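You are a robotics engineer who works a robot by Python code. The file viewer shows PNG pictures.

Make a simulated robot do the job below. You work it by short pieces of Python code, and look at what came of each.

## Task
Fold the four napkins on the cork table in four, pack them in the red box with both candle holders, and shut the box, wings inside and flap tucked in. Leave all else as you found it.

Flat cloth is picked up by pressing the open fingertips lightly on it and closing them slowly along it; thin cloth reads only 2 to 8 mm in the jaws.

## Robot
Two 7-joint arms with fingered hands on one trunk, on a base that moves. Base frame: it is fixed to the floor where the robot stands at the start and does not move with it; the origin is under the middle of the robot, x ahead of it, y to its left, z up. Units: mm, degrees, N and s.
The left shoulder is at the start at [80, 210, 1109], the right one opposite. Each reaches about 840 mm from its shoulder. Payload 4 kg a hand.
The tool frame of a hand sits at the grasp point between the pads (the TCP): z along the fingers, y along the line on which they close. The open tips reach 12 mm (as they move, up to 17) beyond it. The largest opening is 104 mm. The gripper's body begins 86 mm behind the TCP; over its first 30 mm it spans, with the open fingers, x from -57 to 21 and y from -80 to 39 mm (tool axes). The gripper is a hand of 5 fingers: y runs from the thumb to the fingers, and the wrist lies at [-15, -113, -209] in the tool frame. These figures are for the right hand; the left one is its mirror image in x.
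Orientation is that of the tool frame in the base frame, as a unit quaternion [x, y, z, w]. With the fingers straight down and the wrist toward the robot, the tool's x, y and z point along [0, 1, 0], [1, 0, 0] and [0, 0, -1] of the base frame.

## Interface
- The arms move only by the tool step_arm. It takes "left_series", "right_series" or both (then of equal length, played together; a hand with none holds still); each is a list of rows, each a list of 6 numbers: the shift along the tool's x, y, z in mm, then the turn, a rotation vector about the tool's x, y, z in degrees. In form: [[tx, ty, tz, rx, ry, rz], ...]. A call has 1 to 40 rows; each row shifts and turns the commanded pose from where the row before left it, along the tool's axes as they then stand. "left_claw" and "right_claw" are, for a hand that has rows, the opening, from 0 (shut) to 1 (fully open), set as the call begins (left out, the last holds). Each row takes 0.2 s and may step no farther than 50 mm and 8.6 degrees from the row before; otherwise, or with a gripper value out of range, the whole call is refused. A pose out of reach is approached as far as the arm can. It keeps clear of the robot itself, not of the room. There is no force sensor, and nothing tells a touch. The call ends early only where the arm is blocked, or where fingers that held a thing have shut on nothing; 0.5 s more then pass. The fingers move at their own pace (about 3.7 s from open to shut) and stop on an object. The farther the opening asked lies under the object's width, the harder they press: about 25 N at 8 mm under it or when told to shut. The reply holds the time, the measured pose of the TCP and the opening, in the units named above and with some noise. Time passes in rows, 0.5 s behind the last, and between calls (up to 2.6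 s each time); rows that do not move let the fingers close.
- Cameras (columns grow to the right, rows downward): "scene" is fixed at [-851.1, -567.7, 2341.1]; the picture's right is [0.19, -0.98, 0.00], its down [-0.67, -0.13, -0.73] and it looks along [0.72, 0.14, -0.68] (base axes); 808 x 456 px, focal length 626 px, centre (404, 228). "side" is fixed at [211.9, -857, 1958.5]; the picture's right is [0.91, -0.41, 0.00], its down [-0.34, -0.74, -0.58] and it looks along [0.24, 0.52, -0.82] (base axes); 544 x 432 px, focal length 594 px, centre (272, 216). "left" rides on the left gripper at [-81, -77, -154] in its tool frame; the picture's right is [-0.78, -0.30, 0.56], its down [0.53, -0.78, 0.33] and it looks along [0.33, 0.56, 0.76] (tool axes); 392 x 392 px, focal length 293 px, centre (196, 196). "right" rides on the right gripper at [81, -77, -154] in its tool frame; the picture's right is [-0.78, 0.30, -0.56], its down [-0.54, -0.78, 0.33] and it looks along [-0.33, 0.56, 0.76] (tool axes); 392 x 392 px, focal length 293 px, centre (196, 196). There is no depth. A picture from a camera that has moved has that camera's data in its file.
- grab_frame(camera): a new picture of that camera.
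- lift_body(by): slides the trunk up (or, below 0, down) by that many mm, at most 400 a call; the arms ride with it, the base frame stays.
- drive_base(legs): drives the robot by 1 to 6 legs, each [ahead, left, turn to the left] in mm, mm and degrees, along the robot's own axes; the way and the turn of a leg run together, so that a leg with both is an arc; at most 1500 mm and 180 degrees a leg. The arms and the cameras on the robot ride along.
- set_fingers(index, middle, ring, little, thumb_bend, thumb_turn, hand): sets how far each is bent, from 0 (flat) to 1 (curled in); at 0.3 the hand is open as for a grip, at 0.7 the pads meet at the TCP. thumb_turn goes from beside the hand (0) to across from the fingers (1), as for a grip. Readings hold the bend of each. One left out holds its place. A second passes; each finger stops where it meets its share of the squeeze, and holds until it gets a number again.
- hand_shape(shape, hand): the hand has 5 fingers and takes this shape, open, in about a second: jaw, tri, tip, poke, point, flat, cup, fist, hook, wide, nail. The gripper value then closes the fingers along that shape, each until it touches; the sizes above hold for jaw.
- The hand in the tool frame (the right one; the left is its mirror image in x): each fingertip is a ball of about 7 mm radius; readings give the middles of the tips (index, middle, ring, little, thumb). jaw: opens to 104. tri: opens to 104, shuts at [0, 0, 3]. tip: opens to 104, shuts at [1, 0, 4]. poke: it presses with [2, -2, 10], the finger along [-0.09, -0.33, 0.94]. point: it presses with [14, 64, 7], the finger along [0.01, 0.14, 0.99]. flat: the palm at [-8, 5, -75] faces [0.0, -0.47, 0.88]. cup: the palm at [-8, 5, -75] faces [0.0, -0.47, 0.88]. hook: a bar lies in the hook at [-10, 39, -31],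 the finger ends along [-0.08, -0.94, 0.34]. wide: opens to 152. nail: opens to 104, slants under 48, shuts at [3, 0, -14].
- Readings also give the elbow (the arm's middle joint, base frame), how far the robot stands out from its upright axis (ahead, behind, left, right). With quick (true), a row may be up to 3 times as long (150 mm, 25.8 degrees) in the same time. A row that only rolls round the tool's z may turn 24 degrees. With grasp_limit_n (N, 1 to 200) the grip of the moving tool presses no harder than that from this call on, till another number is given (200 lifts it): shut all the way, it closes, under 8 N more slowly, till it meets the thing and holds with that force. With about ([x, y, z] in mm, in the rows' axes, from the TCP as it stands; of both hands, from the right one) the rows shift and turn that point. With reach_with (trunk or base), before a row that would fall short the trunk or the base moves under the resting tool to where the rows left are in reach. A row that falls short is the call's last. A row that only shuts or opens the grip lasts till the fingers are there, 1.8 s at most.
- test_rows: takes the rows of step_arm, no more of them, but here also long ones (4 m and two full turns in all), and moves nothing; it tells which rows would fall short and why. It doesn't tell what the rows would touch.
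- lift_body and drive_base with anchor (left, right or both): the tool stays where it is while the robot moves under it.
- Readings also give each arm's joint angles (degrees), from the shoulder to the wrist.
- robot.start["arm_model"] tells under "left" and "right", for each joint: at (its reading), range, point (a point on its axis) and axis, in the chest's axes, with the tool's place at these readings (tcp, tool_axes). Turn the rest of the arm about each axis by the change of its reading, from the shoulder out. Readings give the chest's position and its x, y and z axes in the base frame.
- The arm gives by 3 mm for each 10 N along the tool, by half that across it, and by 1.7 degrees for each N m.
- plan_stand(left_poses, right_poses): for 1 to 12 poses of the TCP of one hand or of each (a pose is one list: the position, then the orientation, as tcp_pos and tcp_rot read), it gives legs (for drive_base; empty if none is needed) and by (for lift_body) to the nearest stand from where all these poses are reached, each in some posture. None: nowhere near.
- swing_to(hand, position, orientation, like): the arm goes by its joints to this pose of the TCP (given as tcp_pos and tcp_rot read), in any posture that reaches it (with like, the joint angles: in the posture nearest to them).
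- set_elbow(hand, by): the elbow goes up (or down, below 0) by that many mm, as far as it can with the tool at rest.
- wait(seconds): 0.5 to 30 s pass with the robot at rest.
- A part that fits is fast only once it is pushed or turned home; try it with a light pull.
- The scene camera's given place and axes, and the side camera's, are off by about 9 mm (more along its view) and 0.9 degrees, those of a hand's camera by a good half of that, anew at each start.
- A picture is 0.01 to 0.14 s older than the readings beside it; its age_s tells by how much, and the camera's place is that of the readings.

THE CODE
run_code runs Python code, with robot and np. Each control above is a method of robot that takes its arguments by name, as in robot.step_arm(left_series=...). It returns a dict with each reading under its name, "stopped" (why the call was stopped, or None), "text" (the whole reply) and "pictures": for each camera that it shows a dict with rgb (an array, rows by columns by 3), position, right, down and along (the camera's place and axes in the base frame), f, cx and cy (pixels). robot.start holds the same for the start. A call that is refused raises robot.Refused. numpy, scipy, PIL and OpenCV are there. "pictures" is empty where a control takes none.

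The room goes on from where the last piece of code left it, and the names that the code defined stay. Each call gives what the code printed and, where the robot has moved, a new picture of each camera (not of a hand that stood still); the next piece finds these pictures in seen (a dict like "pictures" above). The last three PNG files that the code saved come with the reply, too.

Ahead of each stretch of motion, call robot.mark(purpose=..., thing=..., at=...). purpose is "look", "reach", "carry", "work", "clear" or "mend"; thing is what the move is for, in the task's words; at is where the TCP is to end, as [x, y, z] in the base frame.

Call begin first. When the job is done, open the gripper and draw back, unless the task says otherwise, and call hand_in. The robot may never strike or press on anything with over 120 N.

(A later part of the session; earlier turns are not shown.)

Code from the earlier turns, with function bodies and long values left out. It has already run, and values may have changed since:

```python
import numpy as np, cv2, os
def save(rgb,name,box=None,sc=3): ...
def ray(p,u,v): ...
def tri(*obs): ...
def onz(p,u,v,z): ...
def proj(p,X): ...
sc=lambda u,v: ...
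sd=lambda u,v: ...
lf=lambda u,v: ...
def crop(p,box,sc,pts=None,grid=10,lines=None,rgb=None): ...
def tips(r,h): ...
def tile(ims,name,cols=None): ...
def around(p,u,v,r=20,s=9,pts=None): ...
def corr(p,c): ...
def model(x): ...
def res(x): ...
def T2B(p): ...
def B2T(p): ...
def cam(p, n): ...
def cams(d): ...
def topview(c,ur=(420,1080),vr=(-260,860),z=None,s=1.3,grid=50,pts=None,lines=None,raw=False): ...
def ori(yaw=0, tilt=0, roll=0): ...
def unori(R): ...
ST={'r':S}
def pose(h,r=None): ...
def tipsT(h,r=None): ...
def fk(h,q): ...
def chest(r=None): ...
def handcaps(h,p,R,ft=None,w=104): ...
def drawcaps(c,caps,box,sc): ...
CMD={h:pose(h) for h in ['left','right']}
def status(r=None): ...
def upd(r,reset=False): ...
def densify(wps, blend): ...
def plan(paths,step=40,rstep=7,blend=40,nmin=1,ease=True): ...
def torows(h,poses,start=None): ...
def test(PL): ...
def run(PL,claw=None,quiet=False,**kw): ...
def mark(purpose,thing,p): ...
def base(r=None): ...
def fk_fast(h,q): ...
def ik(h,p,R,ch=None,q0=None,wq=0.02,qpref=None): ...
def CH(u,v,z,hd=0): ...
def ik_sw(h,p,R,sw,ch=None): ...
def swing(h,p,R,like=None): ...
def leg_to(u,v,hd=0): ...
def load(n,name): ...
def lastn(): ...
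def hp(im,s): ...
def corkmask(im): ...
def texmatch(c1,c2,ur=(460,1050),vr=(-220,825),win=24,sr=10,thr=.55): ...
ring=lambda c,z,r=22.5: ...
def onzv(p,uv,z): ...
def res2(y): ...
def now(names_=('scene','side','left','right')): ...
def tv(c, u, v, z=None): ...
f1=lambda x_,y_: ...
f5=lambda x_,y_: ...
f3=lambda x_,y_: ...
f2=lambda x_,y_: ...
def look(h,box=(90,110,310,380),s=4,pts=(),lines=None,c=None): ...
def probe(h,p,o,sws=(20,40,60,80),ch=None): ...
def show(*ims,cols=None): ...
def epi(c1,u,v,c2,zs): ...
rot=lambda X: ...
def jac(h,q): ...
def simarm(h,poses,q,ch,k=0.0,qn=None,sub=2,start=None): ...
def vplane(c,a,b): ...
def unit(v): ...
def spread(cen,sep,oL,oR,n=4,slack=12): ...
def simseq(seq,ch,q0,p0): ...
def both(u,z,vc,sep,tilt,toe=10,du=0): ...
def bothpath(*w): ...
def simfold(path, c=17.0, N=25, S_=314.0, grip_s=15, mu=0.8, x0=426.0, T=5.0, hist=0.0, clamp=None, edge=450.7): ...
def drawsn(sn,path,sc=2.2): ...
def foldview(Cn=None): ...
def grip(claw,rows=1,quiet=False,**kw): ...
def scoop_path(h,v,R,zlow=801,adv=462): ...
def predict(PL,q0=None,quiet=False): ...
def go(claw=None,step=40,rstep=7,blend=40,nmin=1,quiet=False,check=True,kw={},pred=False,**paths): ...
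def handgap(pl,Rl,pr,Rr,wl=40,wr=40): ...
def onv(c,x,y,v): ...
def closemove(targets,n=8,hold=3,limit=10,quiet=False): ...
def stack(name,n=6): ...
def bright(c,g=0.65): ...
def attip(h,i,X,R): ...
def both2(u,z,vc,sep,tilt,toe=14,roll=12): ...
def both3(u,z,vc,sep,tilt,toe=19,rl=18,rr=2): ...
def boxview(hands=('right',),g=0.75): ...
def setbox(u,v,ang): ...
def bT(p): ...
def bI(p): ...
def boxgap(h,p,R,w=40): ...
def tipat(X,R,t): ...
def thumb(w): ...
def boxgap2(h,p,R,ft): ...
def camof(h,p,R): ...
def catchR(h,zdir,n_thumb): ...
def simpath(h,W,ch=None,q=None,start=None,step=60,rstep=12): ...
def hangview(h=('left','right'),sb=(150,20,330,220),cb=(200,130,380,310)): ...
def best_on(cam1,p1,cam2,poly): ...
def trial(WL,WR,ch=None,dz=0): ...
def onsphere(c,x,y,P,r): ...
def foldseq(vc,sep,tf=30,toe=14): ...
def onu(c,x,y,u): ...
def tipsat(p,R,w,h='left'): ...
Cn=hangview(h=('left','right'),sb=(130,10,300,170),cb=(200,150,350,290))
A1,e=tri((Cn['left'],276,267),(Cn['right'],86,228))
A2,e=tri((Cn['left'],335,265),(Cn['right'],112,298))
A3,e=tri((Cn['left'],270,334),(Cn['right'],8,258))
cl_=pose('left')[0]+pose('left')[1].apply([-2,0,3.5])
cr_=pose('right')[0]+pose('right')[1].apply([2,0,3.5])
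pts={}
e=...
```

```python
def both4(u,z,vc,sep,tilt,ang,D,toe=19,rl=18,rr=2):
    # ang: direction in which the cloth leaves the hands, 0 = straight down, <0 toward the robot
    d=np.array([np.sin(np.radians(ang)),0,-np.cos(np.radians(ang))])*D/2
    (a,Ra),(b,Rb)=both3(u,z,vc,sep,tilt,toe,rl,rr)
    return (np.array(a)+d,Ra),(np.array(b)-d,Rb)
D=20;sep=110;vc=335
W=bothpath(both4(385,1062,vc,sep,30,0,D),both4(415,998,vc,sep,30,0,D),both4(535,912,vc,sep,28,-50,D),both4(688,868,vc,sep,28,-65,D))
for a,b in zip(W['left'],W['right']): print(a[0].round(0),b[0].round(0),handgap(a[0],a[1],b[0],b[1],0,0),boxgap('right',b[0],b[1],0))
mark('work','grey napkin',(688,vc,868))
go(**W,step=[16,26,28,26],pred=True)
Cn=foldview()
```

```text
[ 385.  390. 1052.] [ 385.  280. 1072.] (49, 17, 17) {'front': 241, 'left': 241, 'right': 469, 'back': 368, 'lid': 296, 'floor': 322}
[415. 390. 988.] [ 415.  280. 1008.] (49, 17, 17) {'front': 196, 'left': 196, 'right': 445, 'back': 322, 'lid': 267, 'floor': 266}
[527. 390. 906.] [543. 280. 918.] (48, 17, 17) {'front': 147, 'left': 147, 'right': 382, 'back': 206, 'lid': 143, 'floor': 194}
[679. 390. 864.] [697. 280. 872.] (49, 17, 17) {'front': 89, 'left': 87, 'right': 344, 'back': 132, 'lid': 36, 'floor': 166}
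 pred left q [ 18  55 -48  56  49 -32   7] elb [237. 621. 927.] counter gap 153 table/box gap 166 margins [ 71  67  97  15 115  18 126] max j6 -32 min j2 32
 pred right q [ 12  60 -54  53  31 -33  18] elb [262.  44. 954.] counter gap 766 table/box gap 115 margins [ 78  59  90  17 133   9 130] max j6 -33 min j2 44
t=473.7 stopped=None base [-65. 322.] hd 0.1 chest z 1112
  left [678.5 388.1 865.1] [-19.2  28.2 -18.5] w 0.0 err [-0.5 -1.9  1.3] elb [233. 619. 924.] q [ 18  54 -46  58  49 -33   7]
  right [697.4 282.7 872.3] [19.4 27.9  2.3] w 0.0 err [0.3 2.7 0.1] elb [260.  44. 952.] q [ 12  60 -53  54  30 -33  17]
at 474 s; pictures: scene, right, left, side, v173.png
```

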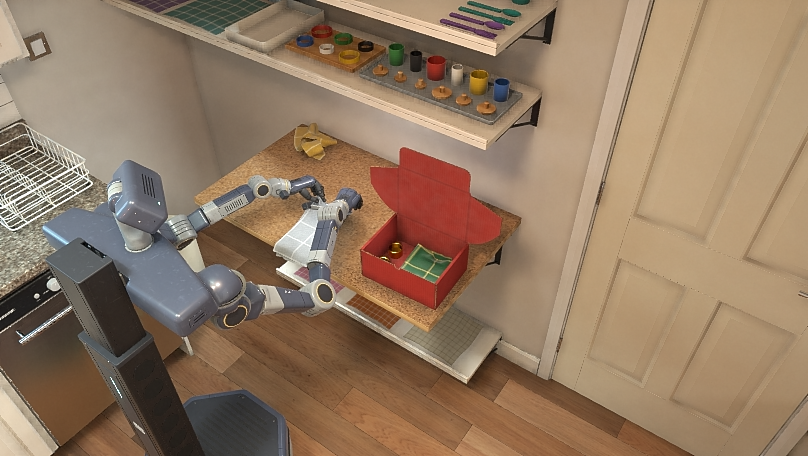

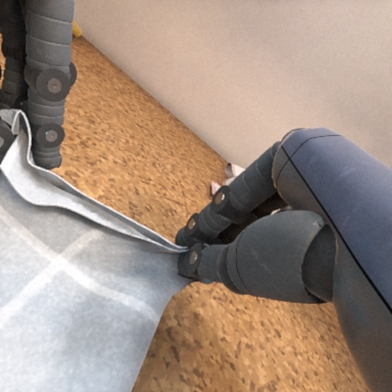

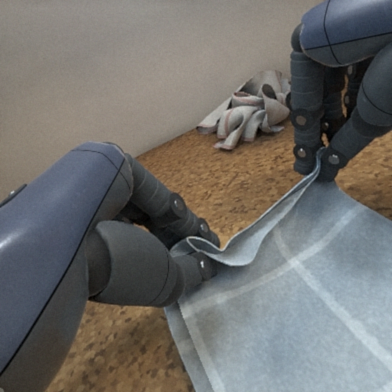

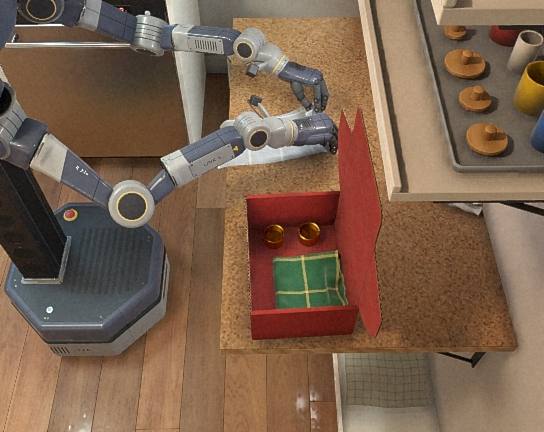

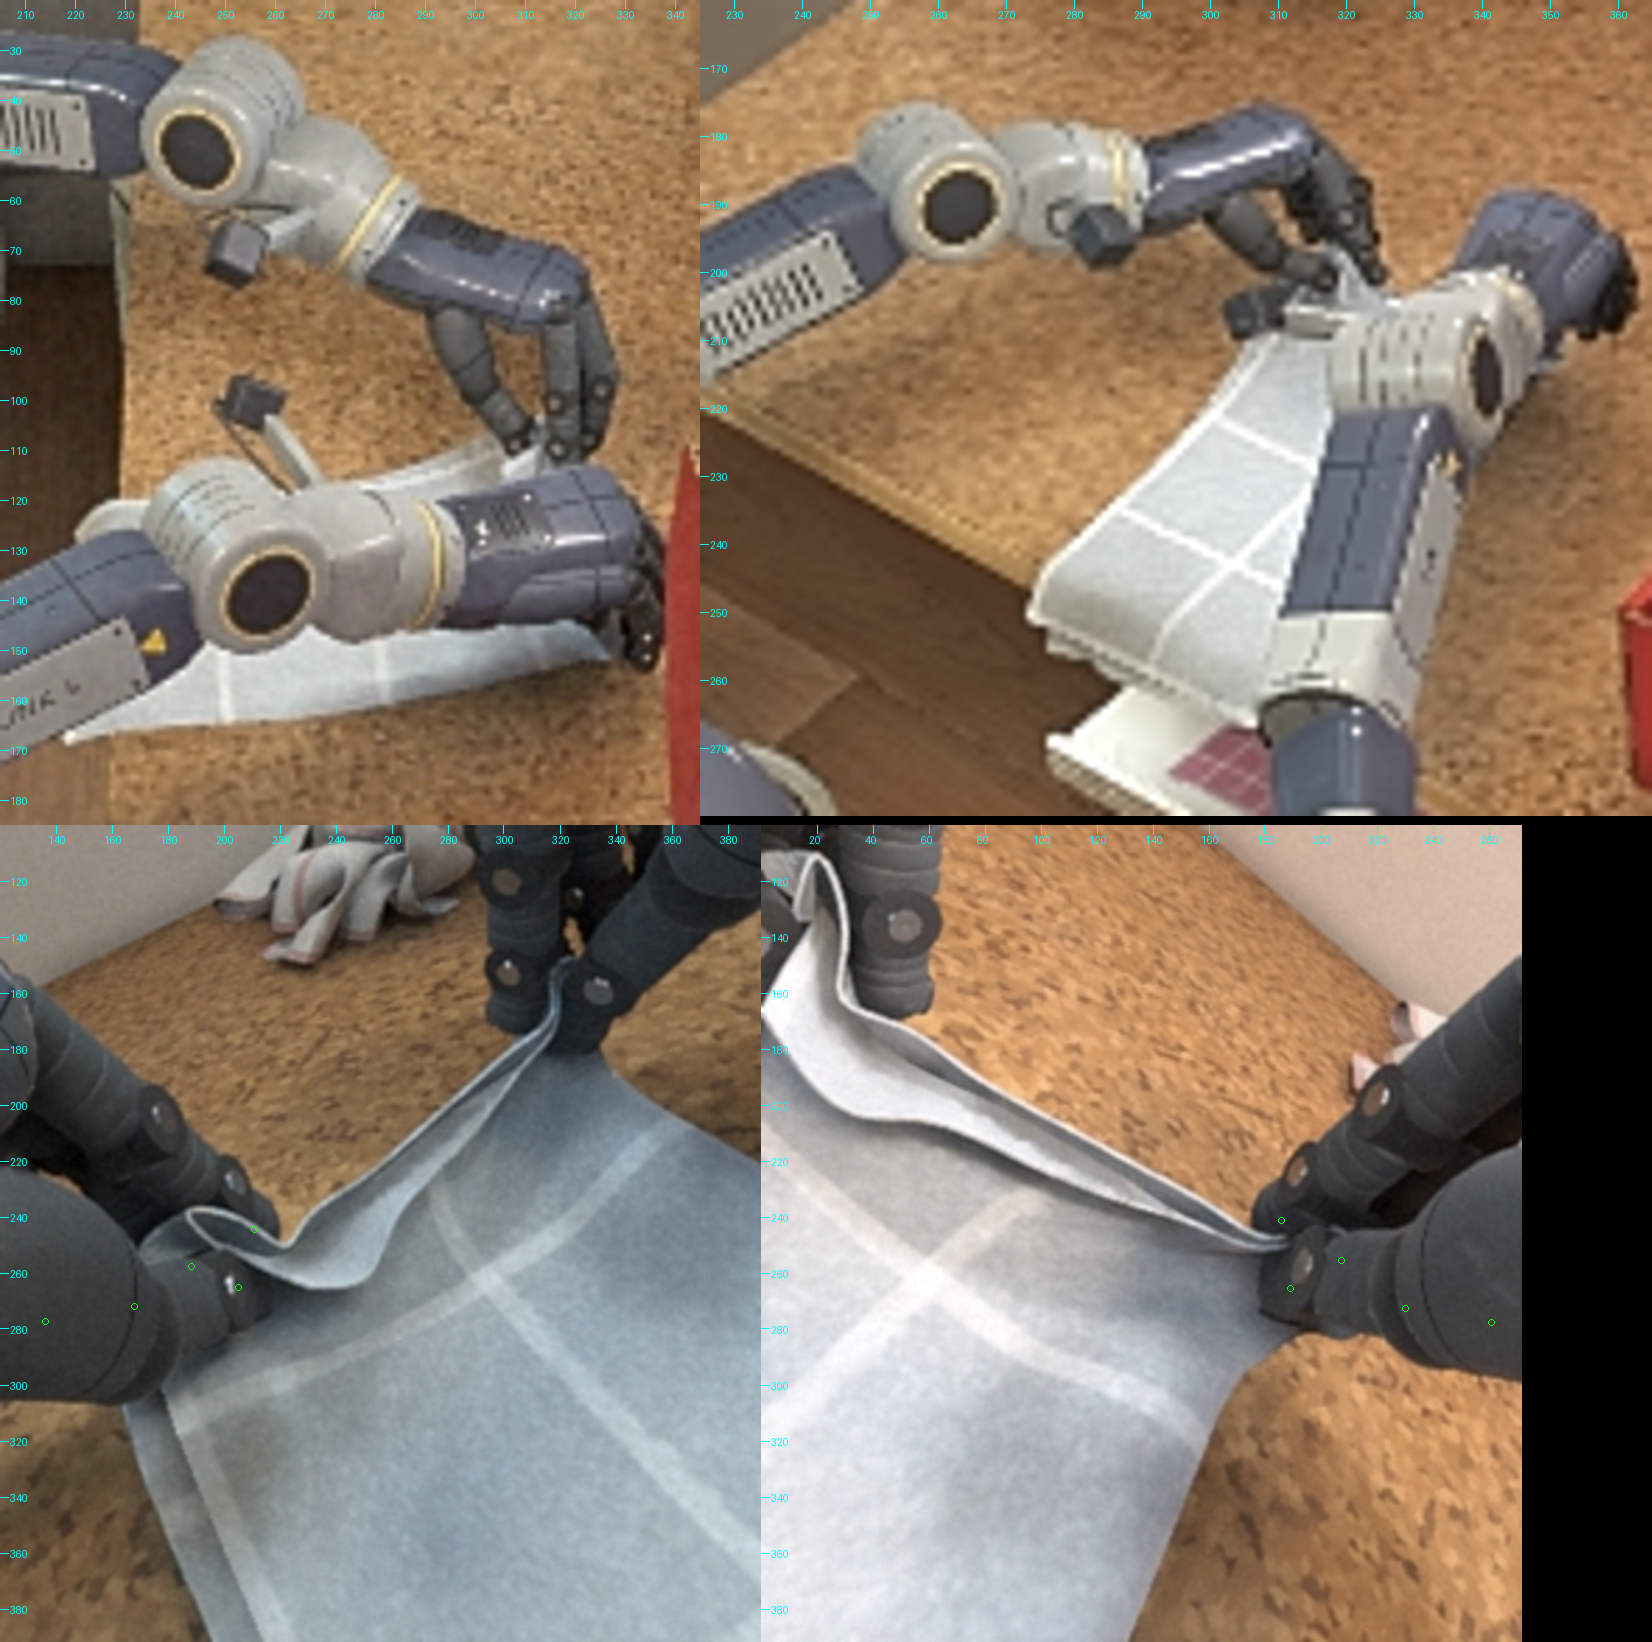

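```python
S=stack('side',4);C=stack('scene',4)
for p in [(249.7,164),(249,152),(281.7,161),(280.7,150),(230,166),(230,119.5),(218,168),(220.5,125)]: print('side',p,onz(S,*p,822).round(0))
for p in [(286.5,234.5),(302.5,242.7),(310,246.3),(300.5,221.5),(315,228.5),(276.5,243),(273.3,249.5),(291.5,257.5),(305,266)]: print('scene',p,onz(C,*p,822).round(0))
L=[[(450.7,250,819.3),(450.7,450,819.3)]]
show(crop(S,(205,105,300,180),9,lines=L),crop(C,(262,205,330,275),11,lines=L))
```

```text
side (249.7, 164) [507. 253. 822.]
side (249, 152) [505. 293. 822.]
side (281.7, 161) [586. 262. 822.]
side (280.7, 150) [584. 298. 822.]
side (230, 166) [458. 248. 822.]
side (230, 119.5) [454. 405. 822.]
side (218, 168) [429. 242. 822.]
side (220.5, 125) [430. 386. 822.]
scene (286.5, 234.5) [501. 403. 822.]
scene (302.5, 242.7) [503. 330. 822.]
scene (310, 246.3) [504. 296. 822.]
scene (300.5, 221.5) [580. 409. 822.]
scene (315, 228.5) [582. 342. 822.]
scene (276.5, 243) [450. 402. 822.]
scene (273.3, 249.5) [420. 389. 822.]
scene (291.5, 257.5) [428. 312. 822.]
scene (305, 266) [424. 248. 822.]
at 474 s; pictures: v174.png
```

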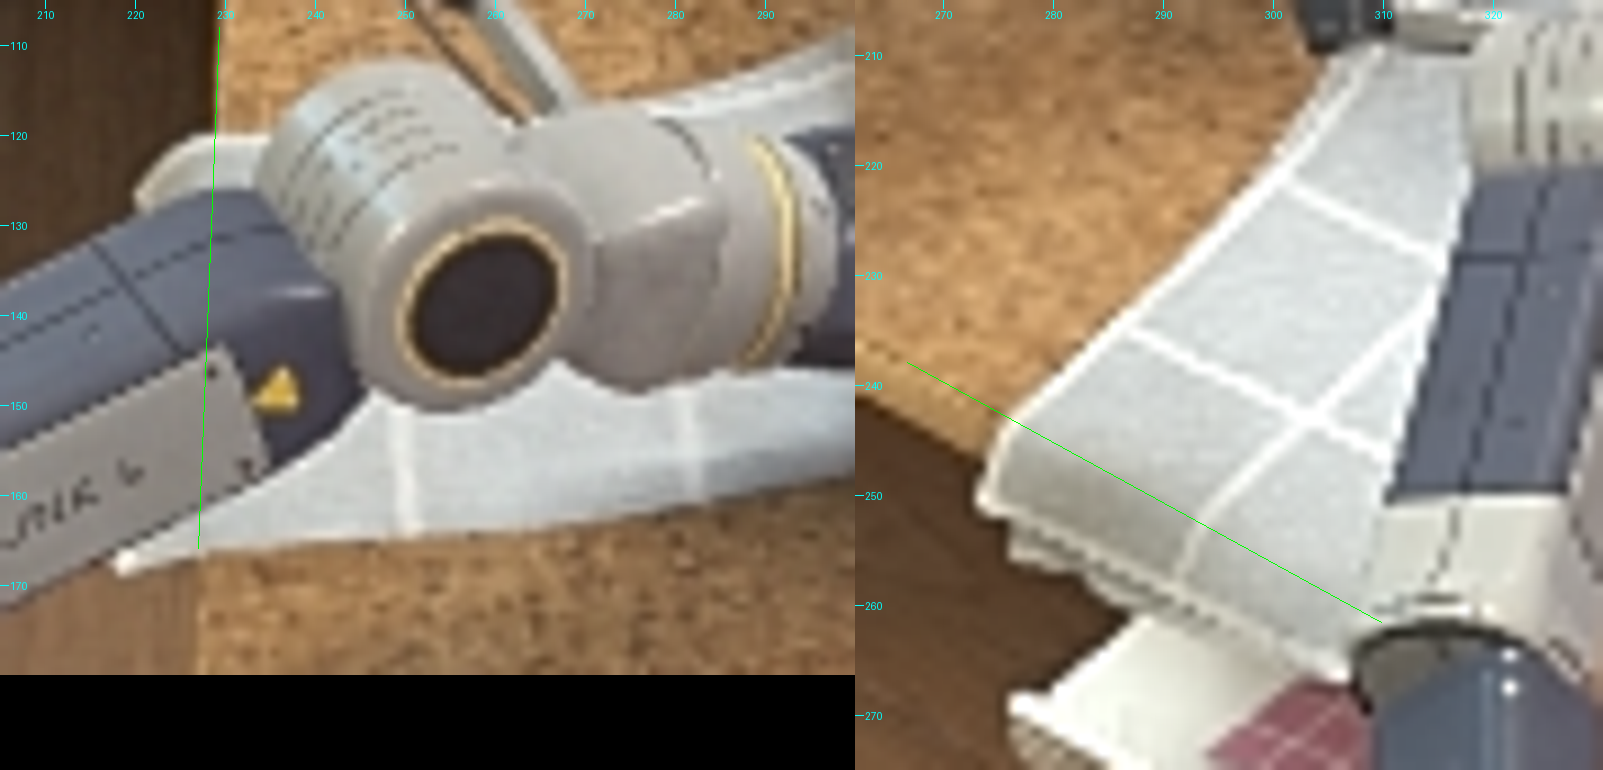

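```python
sep=106
W=bothpath(both4(642,902,332,sep,30,-10,18),both4(573,899,326,sep,34,10,17),both4(510,872,321,sep,38,50,16),both4(460,845,317,sep,40,75,15))
mark('work','grey napkin',(460,317,845))
go(**W,step=[22,26,24,18],pred=True)
Cn=foldview()
```

```text
pred left q [ 43   0 -55 108  21 -32  -2] elb [ -2. 539. 812.] counter gap 180 table/box gap 167 margins [ 64  66  92  39 118  75 151] max j6 -32 min j2 0
 pred right q [ 59  -9 -68 113  16 -35 -22] elb [-27. 153. 817.] counter gap 655 table/box gap 121 margins [ 46  57  75  34 135  69 147] max j6 -35 min j2 -9
t=477.0 stopped=None base [-65. 322.] hd 0.1 chest z 1112
  left [466.8 369.3 843.7] [-19.3  39.8 -18. ] w 0.0 err [-0.4 -0.7  0.6] elb [ -3. 538. 812.] q [ 42   0 -54 108  22 -33  -2]
  right [454.  263.9 845.8] [19.1 40.   2. ] w 0.0 err [ 1.2 -0.1 -1.1] elb [-27. 148. 816.] q [ 60  -8 -68 112  15 -35 -21]
at 477 s; pictures: scene, right, left, side, v175.png
```

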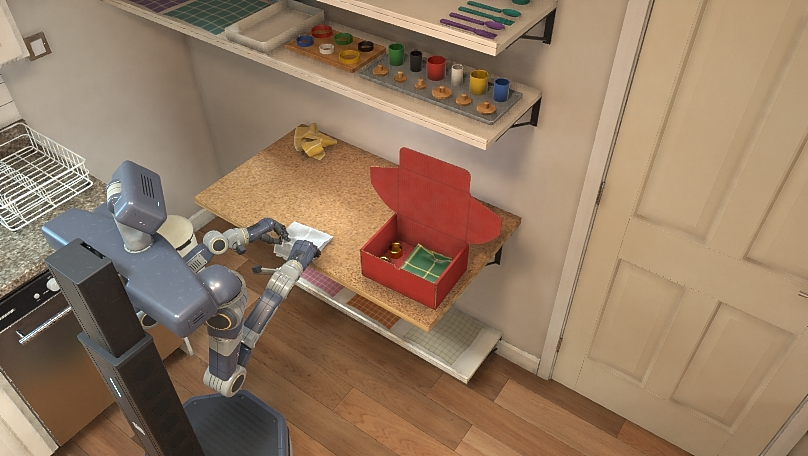

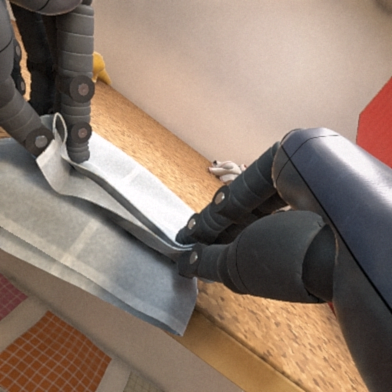

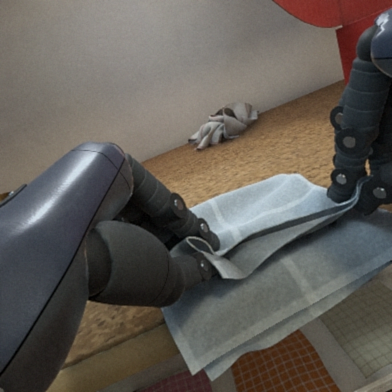

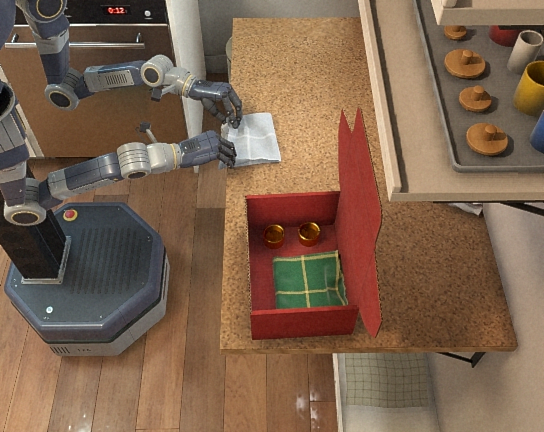

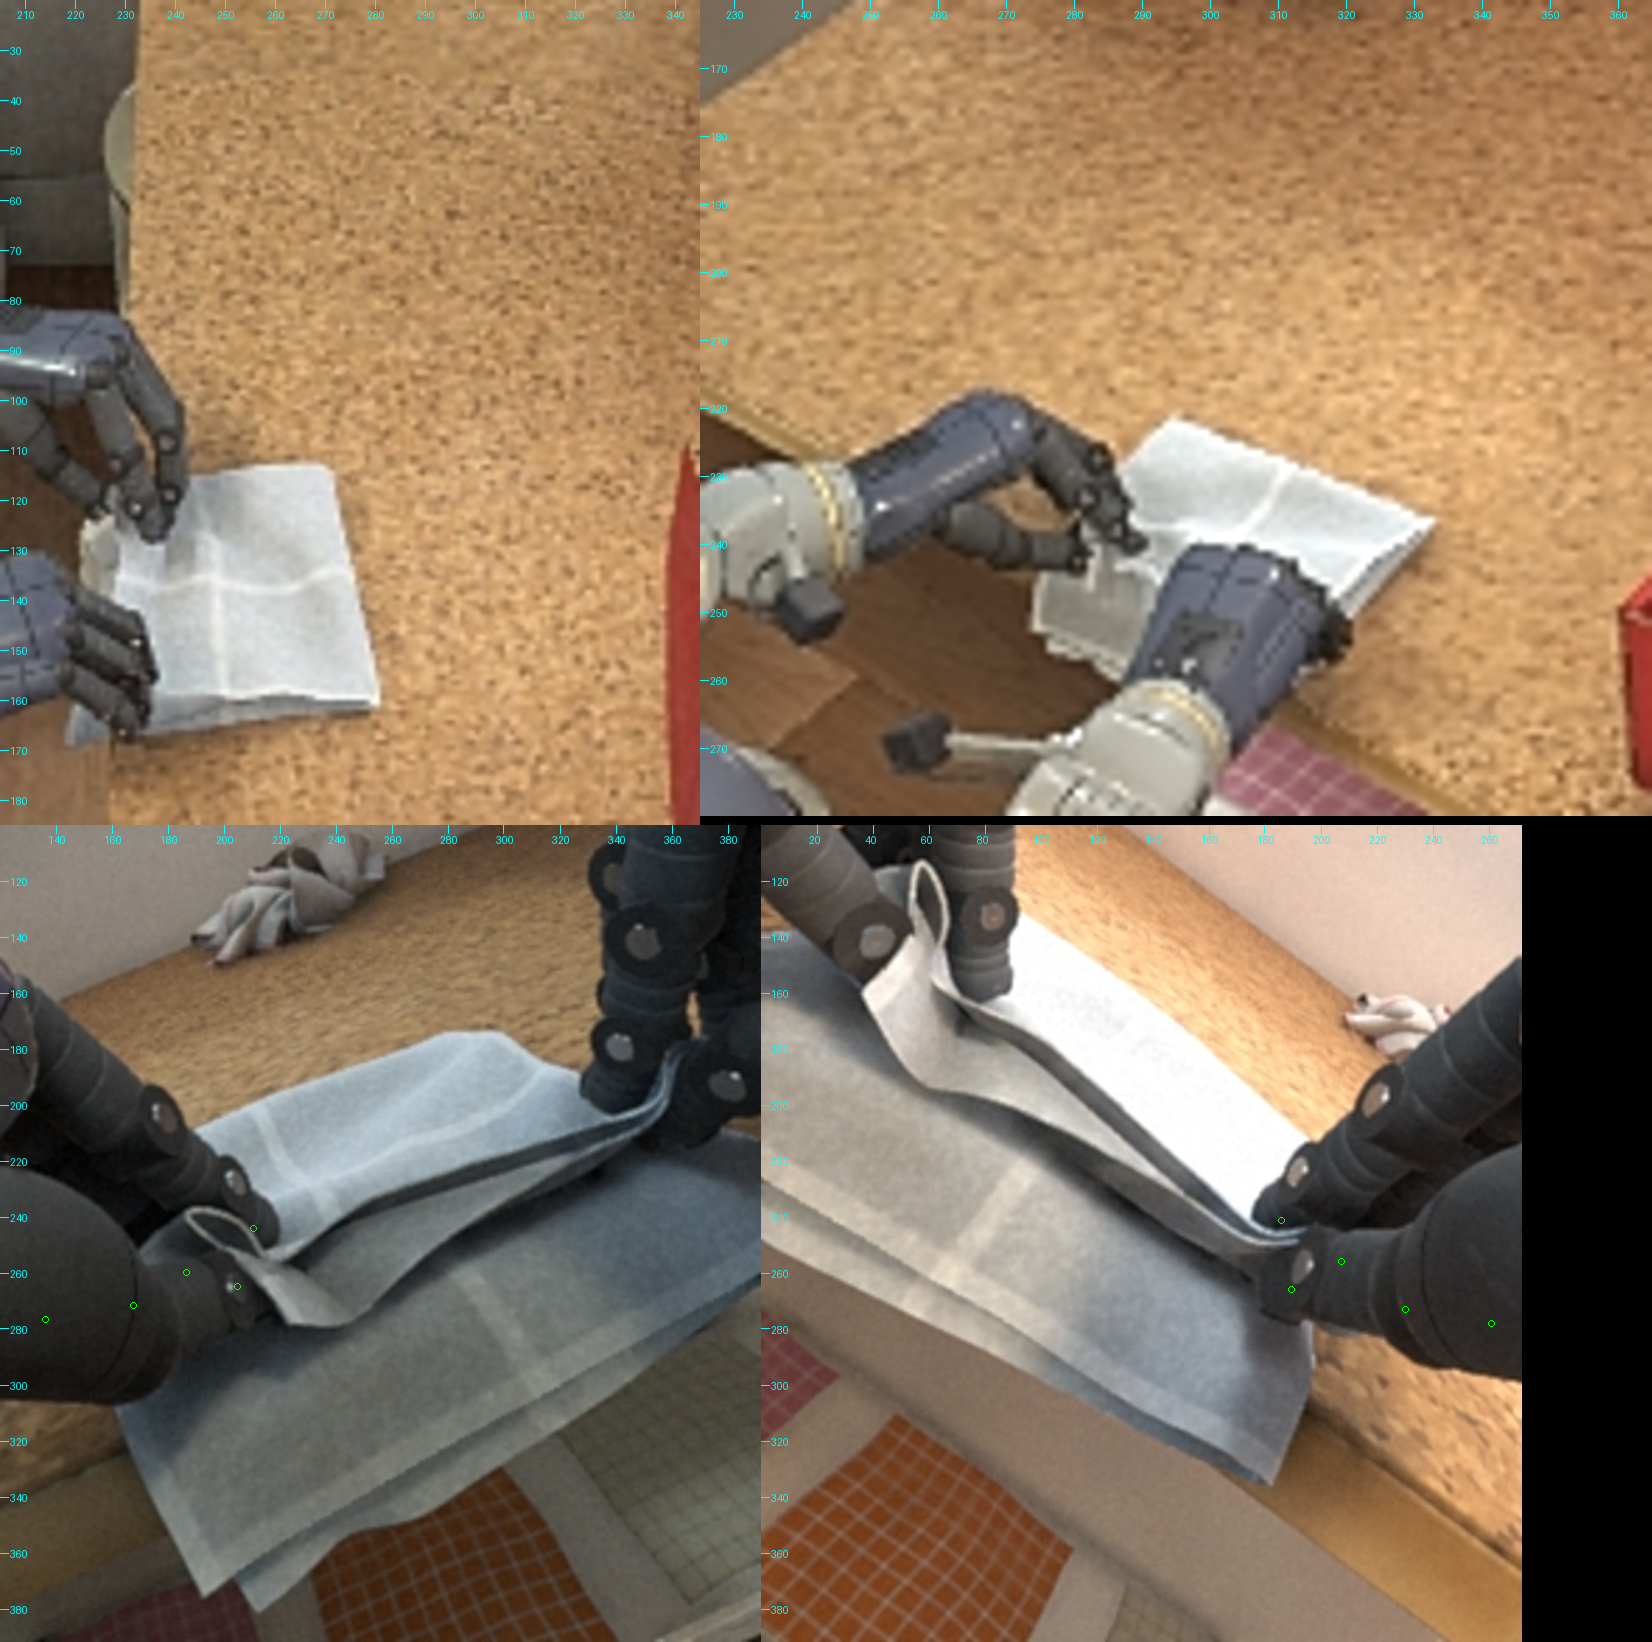

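```python
S=stack('side',4);C=stack('scene',4)
print(tri((S,270.7,113),(C,295,221.3)),tri((S,281,160.5),(C,333,236.7)),tri((S,274.5,135),(C,311.5,227.5)))
print('cross',tri((S,247.3,136),(Cn['left'],233,230)))
show(crop(S,(205,100,300,180),10),crop(C,(262,205,340,275),11))
```

```text
(array([560.6, 415.9, 833.7]), [0.2, 0.2]) (array([584.4, 261.1, 824.6]), [0.4, 0.4]) (array([569.8, 344.4, 831.4]), [2.7, 2.7])
cross (array([500. , 338.1, 831. ]), [0.3, 0.3])
at 477 s; pictures: v176.png
```

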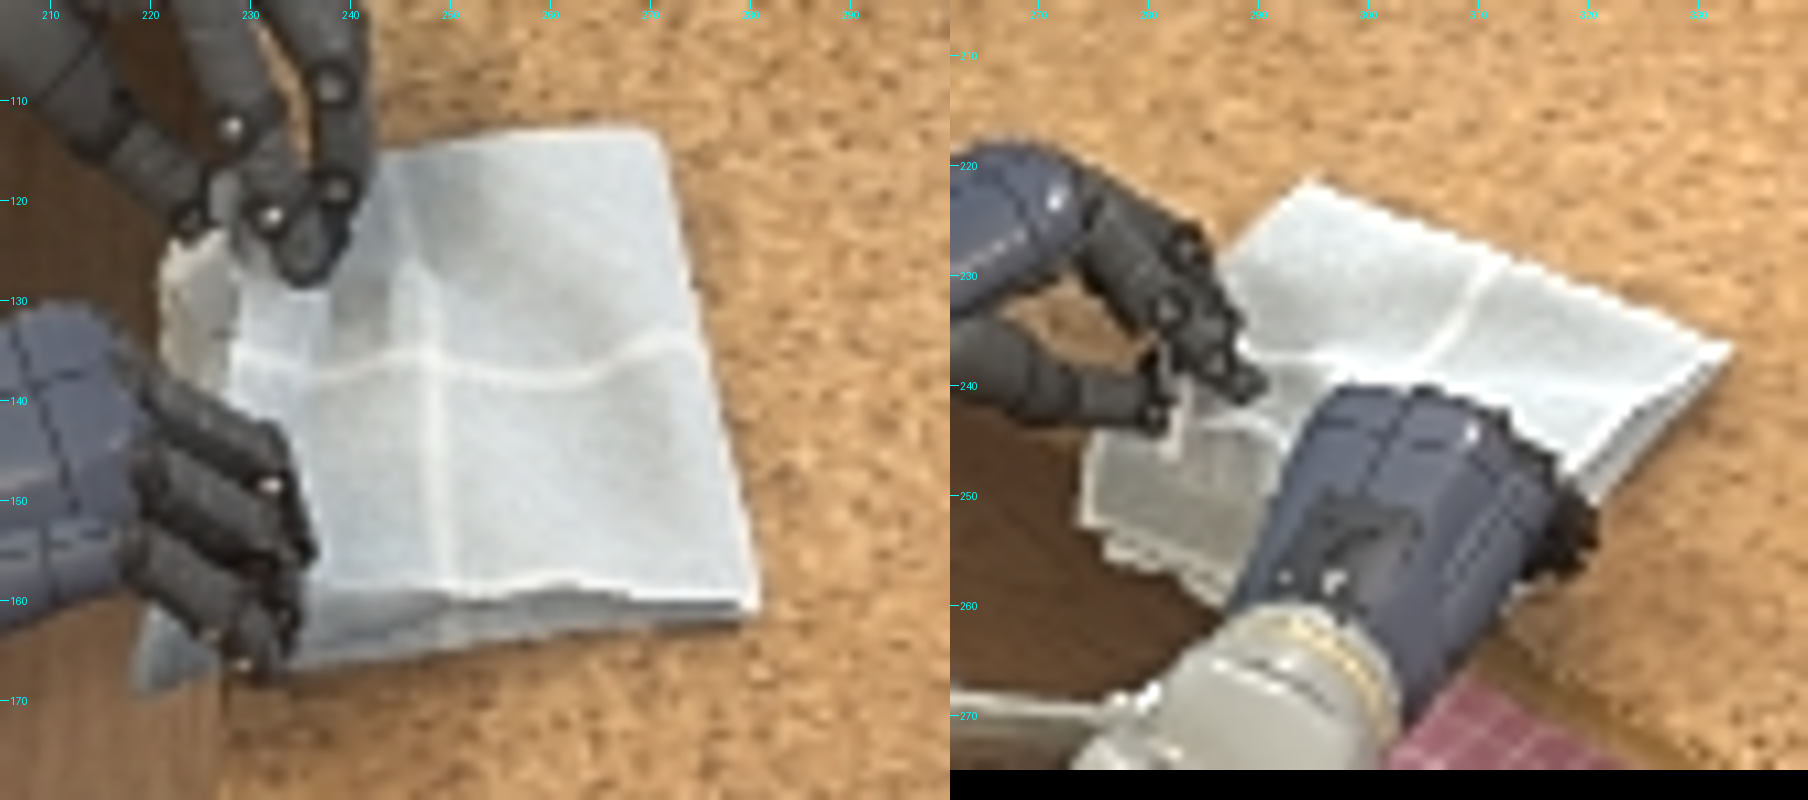

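```python
mark('clear','grey napkin',(395,317,842))
W=bothpath(both4(452,850,317,105,42,80,14),both4(425,852,317,104,44,85,8),both4(396,843,317,104,46,90,0))
for a,b in zip(W['left'],W['right']): print(handgap(a[0],a[1],b[0],b[1],50,50))
PL=plan(W,step=[2.5,13,16]);predict(PL,quiet=False);print(len(PL['left']))
```

```text
(48, 17, 17)
(46, 17, 17)
(44, 17, 17)
 pred left q [ 30 -23 -35 117  42 -24 -37] elb [-105.  479.  842.] counter gap 269 table/box gap 382 margins [ 65  43  93  30 122  83 135] max j6 -24 min j2 -23
 pred right q [ 35 -26 -38 118  40 -25 -54] elb [-110.  187.  849.] counter gap 618 table/box gap 406 margins [ 48  40  79  29 124  80 118] max j6 -25 min j2 -26
11
at 477 s; pictures: none, as the robot has not moved
```

```python
W=bothpath(both4(453,851,317,105,42,80,14),both4(426,852,317,104,45,85,6))
PL=plan(W,step=[2.2,8]);predict(PL,quiet=False);print(len(PL['left']))
mark('clear','grey napkin',(426,317,852))
run(PL,{'left':0.57,'right':0.57})
Cn=foldview()
```

```text
pred left q [ 38 -14 -45 114  31 -27 -23] elb [-63. 491. 825.] counter gap 268 table/box gap 381 margins [ 65  52  93  33 133  83 149] max j6 -27 min j2 -14
 pred right q [ 45 -20 -49 116  30 -29 -42] elb [-75. 185. 834.] counter gap 623 table/box gap 406 margins [ 48  46  79  31 134  80 130] max j6 -29 min j2 -20
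11
t=479.5 stopped=None base [-65. 322.] hd 0.1 chest z 1112
  left [428.2 368.7 851.6] [-19.1  44.9 -18. ] w 59.2 err [-0.8 -0.3 -0.1] elb [-65. 485. 826.] q [ 40 -15 -46 114  33 -28 -25]
  right [423.7 264.4 851.7] [19.1 45.   2.3] w 58.4 err [ 0.7 -0.6 -0.6] elb [-75. 180. 833.] q [ 44 -19 -49 116  30 -29 -42]
at 480 s; pictures: scene, right, left, side, v177.png
```

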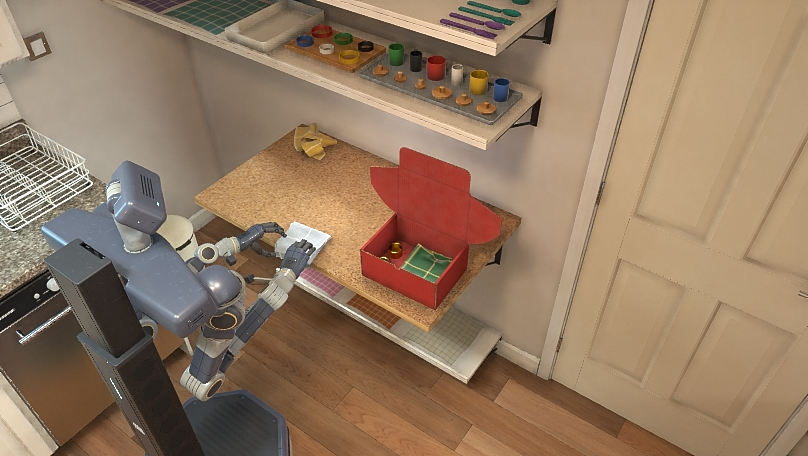

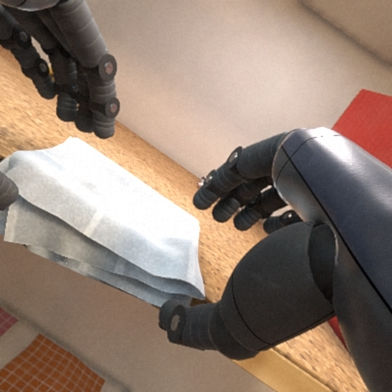

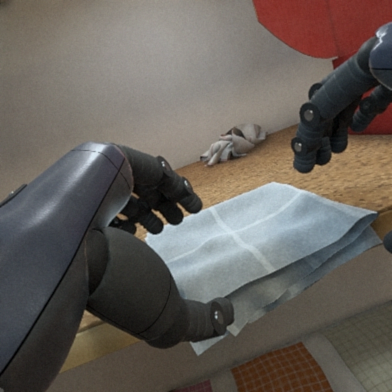

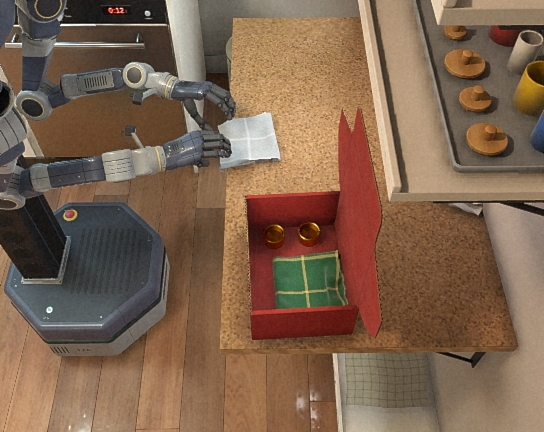

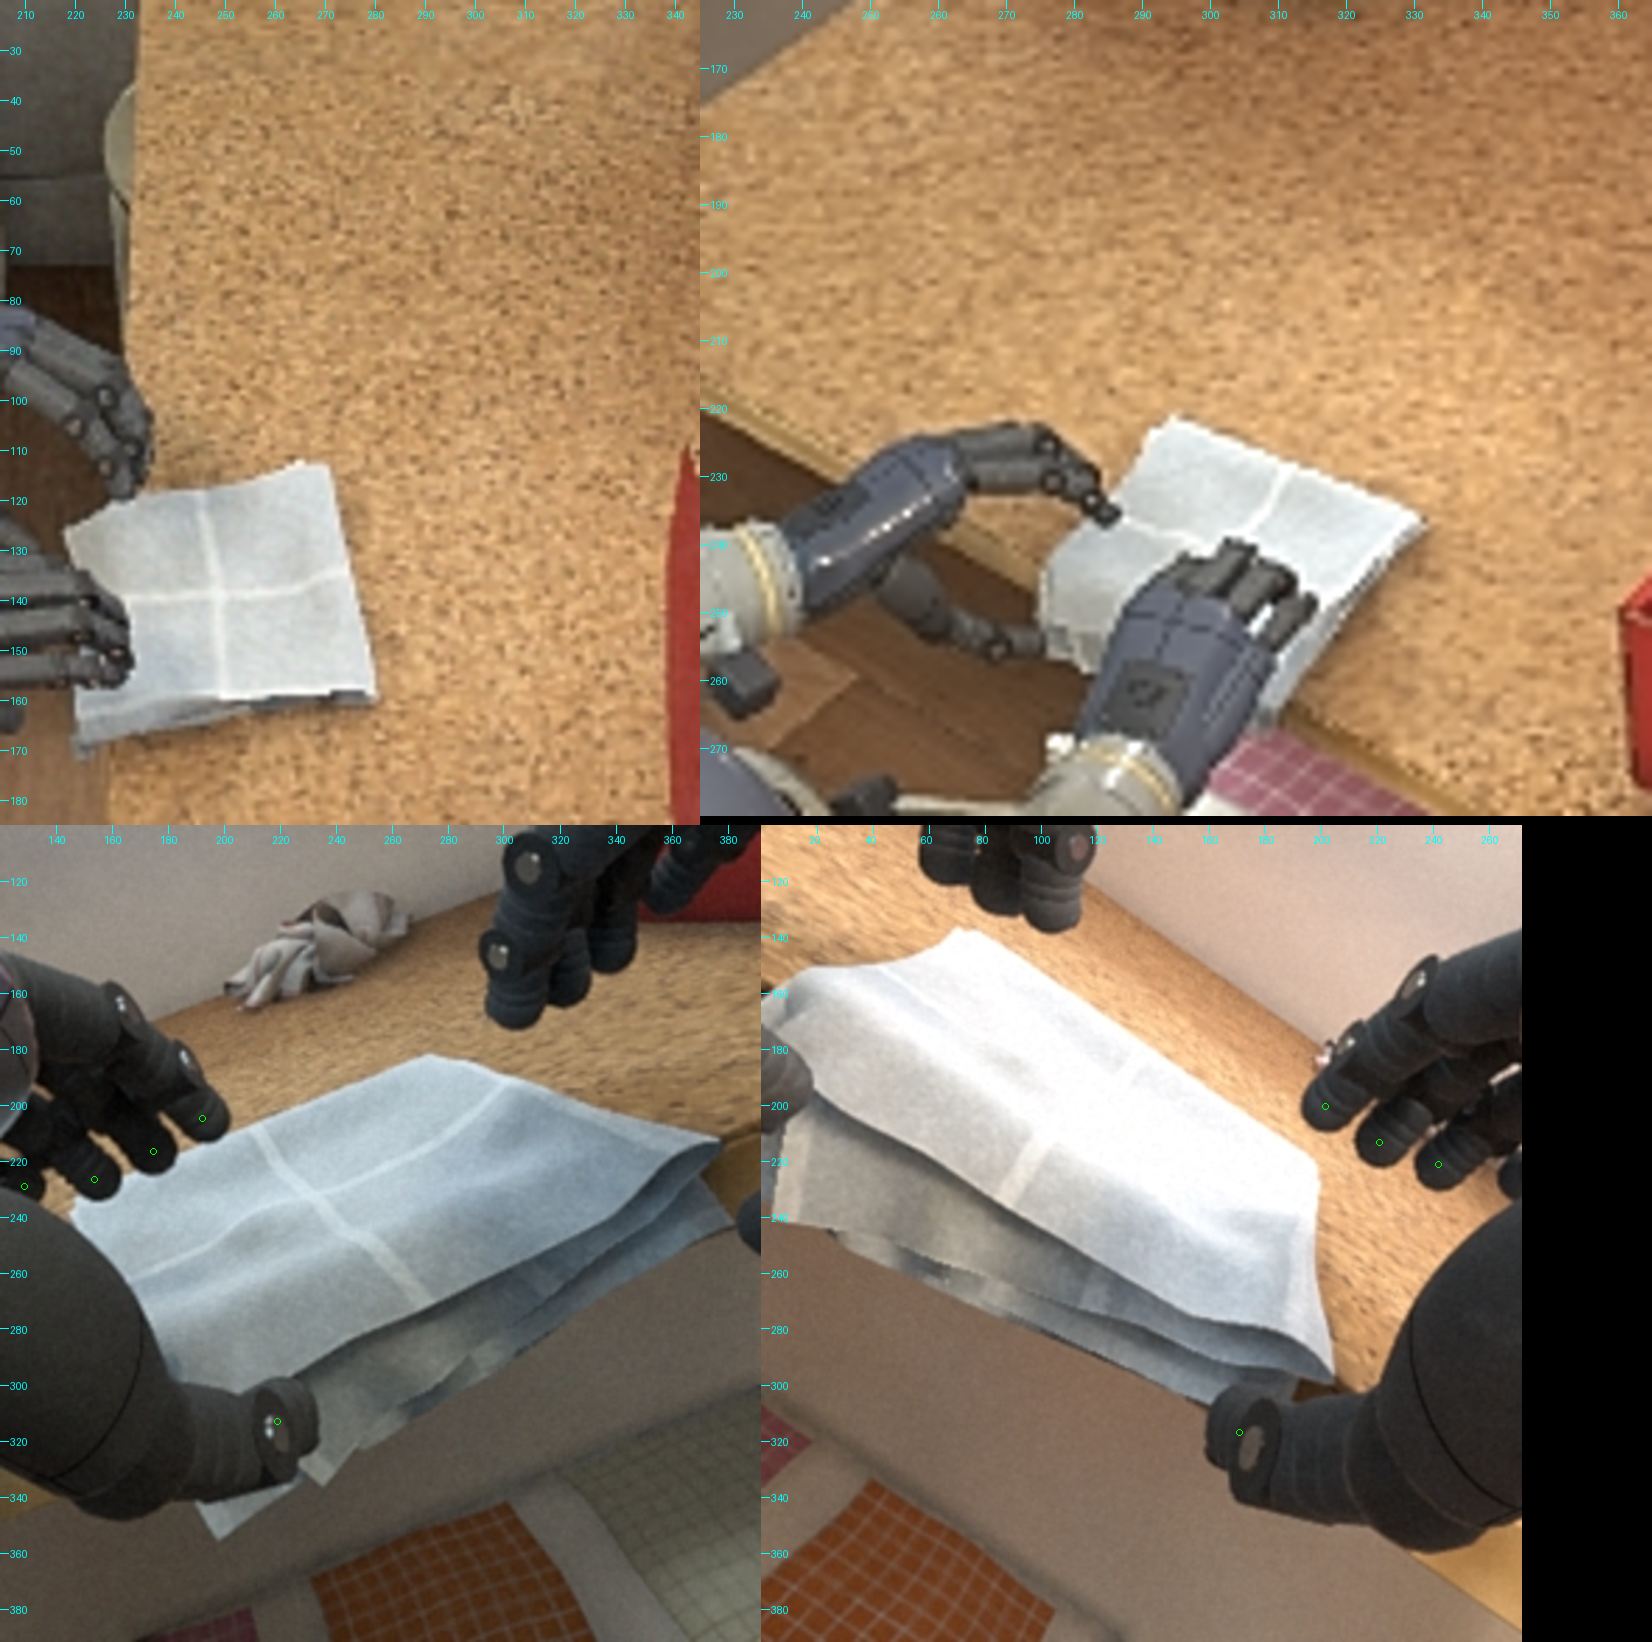

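```python
cL=stack('left',5);cR=stack('right',5);S=stack('side',4)
print('topR',tri((cL,376,212),(cR,204,299)),'top mid',tri((cL,270,272),(cR,88,236)))
print('lowL',tri((cL,198,355),(cR,5,241)),'lowR',tri((cL,382,243),(S,220.5,171)))
show(look('left',(170,200,392,370),4.4,c=bright(cL,.8)),look('right',(0,170,222,340),4.4,c=cR))
print(tipsT('left').round(0),tipsT('right').round(0))
```

```text
topR (array([438.5, 239.9, 825. ]), [1.1, 1.1]) top mid (array([437.7, 326.2, 813.4]), [0.0, 0.0])
lowL (array([499.9, 404.2, 724.2]), [5.3, 5.3]) lowR (array([433.1, 244.7, 805.4]), [0.8, 0.8])
[[455. 361. 875.]
 [461. 376. 870.]
 [464. 393. 868.]
 [463. 410. 873.]
 [402. 369. 824.]] [[449. 279. 874.]
 [455. 263. 874.]
 [459. 247. 877.]
 [455. 229. 888.]
 [399. 258. 823.]]
at 480 s; pictures: v178.png
```

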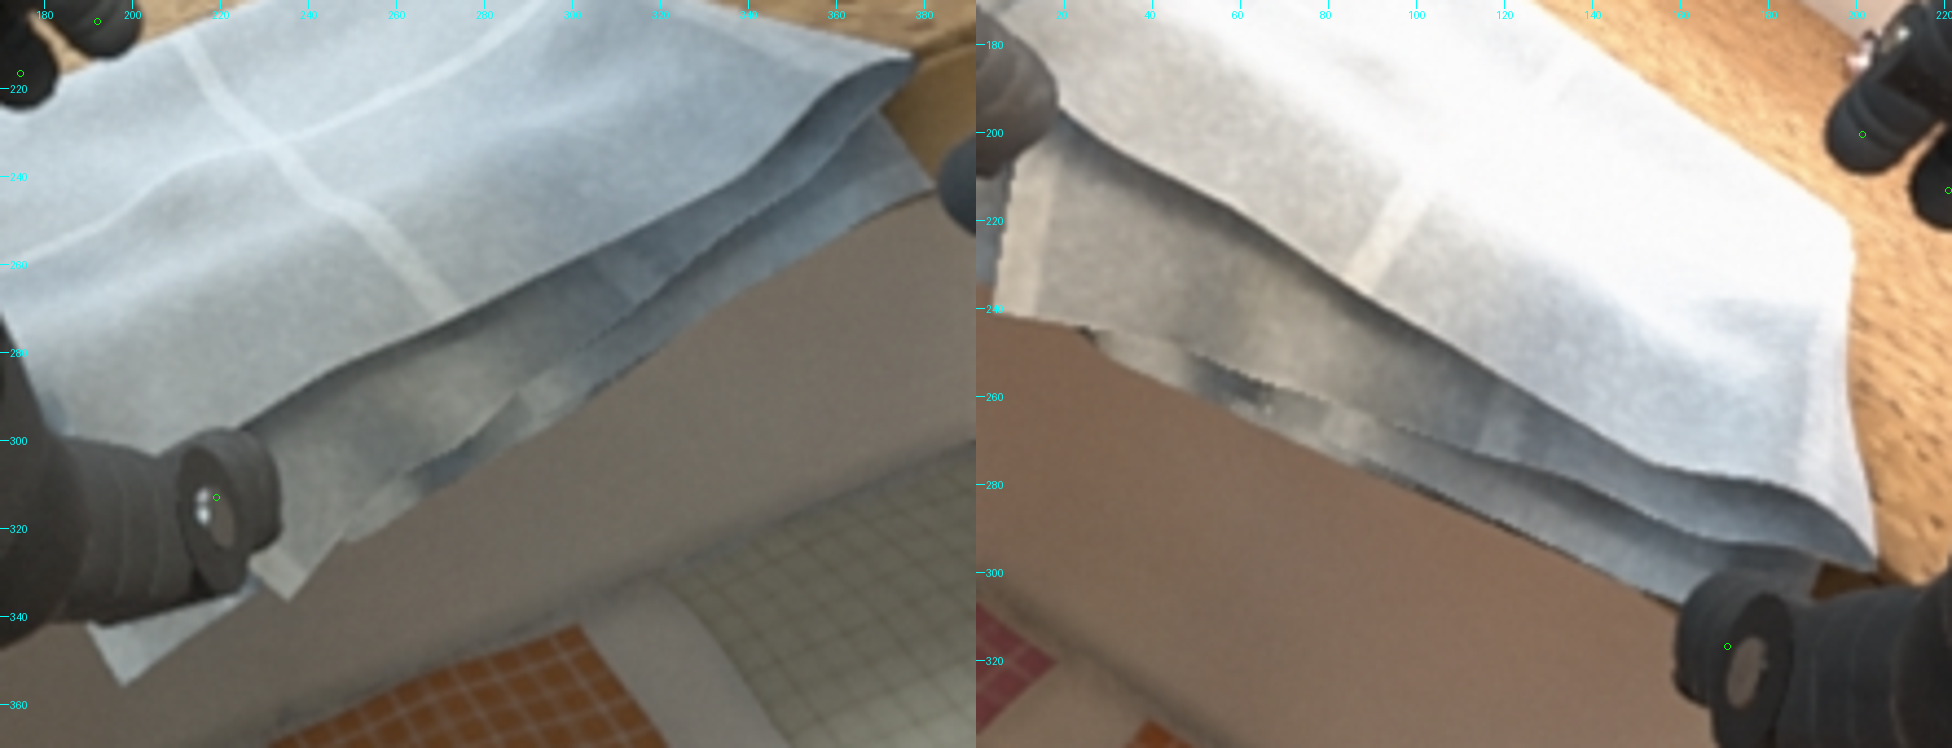

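```python
print('inner top L',tri((cL,235,336),(cR,5,241)))
print('3rd',tri((cL,249,323),(cR,28,249)))
for u in (428,436,444):
    print(u,[onu(cL,*p,u).round(0).tolist() for p in [(198,355),(235,336),(249,323),(300,295),(360,252)]])
```

```text
inner top L (array([425.9, 365.6, 784.6]), [0.2, 0.2])
3rd (array([432.2, 353. , 784.9]), [0.2, 0.2])
428 [[428.0, 394.0, 780.0], [428.0, 366.0, 783.0], [428.0, 353.0, 789.0], [428.0, 313.0, 794.0], [428.0, 264.0, 808.0]]
436 [[436.0, 396.0, 773.0], [436.0, 366.0, 776.0], [436.0, 353.0, 782.0], [436.0, 311.0, 788.0], [436.0, 260.0, 802.0]]
444 [[444.0, 397.0, 766.0], [444.0, 366.0, 769.0], [444.0, 352.0, 776.0], [444.0, 308.0, 782.0], [444.0, 255.0, 797.0]]
at 480 s; pictures: none, as the robot has not moved
```

```python
def tcp_for_thumb(th,R,w): return np.array(th,float)-R.apply([0,-8-w/2,3.5])
SP={'left':dict(v=357,R=ori(-19,48,-14),w=82,z=768.5),'right':dict(v=260,R=ori(19,45,2),w=62,z=786)}
W={h:[(tcp_for_thumb((404,s['v'],s['z']+4),s['R'],s['w']),s['R']),(tcp_for_thumb((443 if h=='left' else 440.5,s['v'],s['z']),s['R'],s['w']),s['R'])] for h,s in SP.items()}
for h in W:
    for p,R in W[h]: print(h,p.round(0),tipsat(p,R,SP[h]['w'],h).round(0).tolist())
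for a,b in zip(W['left'],W['right']): print(handgap(a[0],a[1],b[0],b[1],82,62))
E={h:(tcp_for_thumb((441.5,s['v'],823.5),s['R'],3),s['R']) for h,s in SP.items()}
print({h:E[h][0].round(1) for h in E},handgap(*E['left'],*E['right'],0,0))
q0={h:np.array(ST['r'][h+'_joint angles'],float) for h in ('left','right')}
simseq([('a',{h:W[h][:1] for h in W}),('b',{h:W[h][1:] for h in W}),('c',{h:[E[h]] for h in W})],chest(),q0,dict(CMD));
```

```text
left [436. 356. 810.] [[470.0, 346.0, 843.0], [475.0, 362.0, 839.0], [404.0, 357.0, 772.0]]
left [475. 356. 806.] [[509.0, 346.0, 839.0], [514.0, 362.0, 835.0], [443.0, 357.0, 768.0]]
right [428. 267. 820.] [[455.0, 282.0, 844.0], [460.0, 266.0, 843.0], [404.0, 260.0, 790.0]]
right [465. 267. 816.] [[491.0, 282.0, 840.0], [497.0, 266.0, 839.0], [440.0, 260.0, 786.0]]
(21, 17, 17)
(22, 17, 17)
{'left': array([445.8, 357.9, 832.6]), 'right': array([445.6, 261.1, 832.7])} (29, 17, 17)
a        left  q [ 29 -14 -40 104  45 -14 -40] elb [-69 503 825] minz 825 maxv 503 marg [ 71  51 103  38 119  94 132] j6max -14 j2min -15
a        right q [ 39 -18 -44 110  38 -23 -48] elb [-78 173 832] minz 832 maxv 178 marg [ 65  47 101  34 126  89 124] j6max -23 j2min -19
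b        left  q [ 40  -5 -53  97  35 -12 -25] elb [-26 522 814] minz 814 maxv 522 marg [ 67  61  94  50 129 103 147] j6max -12 j2min -5
b        right q [ 48  -9 -55 104  31 -21 -37] elb [-38 148 818] minz 818 maxv 148 marg [ 59  57  92  43 133  94 135] j6max -21 j2min -9
c        left  q [ 40 -13 -49 106  35 -18 -30] elb [-56 496 822] minz 822 maxv 496 marg [ 67  53  98  41 129  97 142] j6max -18 j2min -13
c        right q [ 46 -14 -51 110  33 -26 -41] elb [-55 165 824] minz 824 maxv 165 marg [ 61  52  96  37 131  89 131] j6max -26 j2min -14
at 480 s; pictures: none, as the robot has not moved
```

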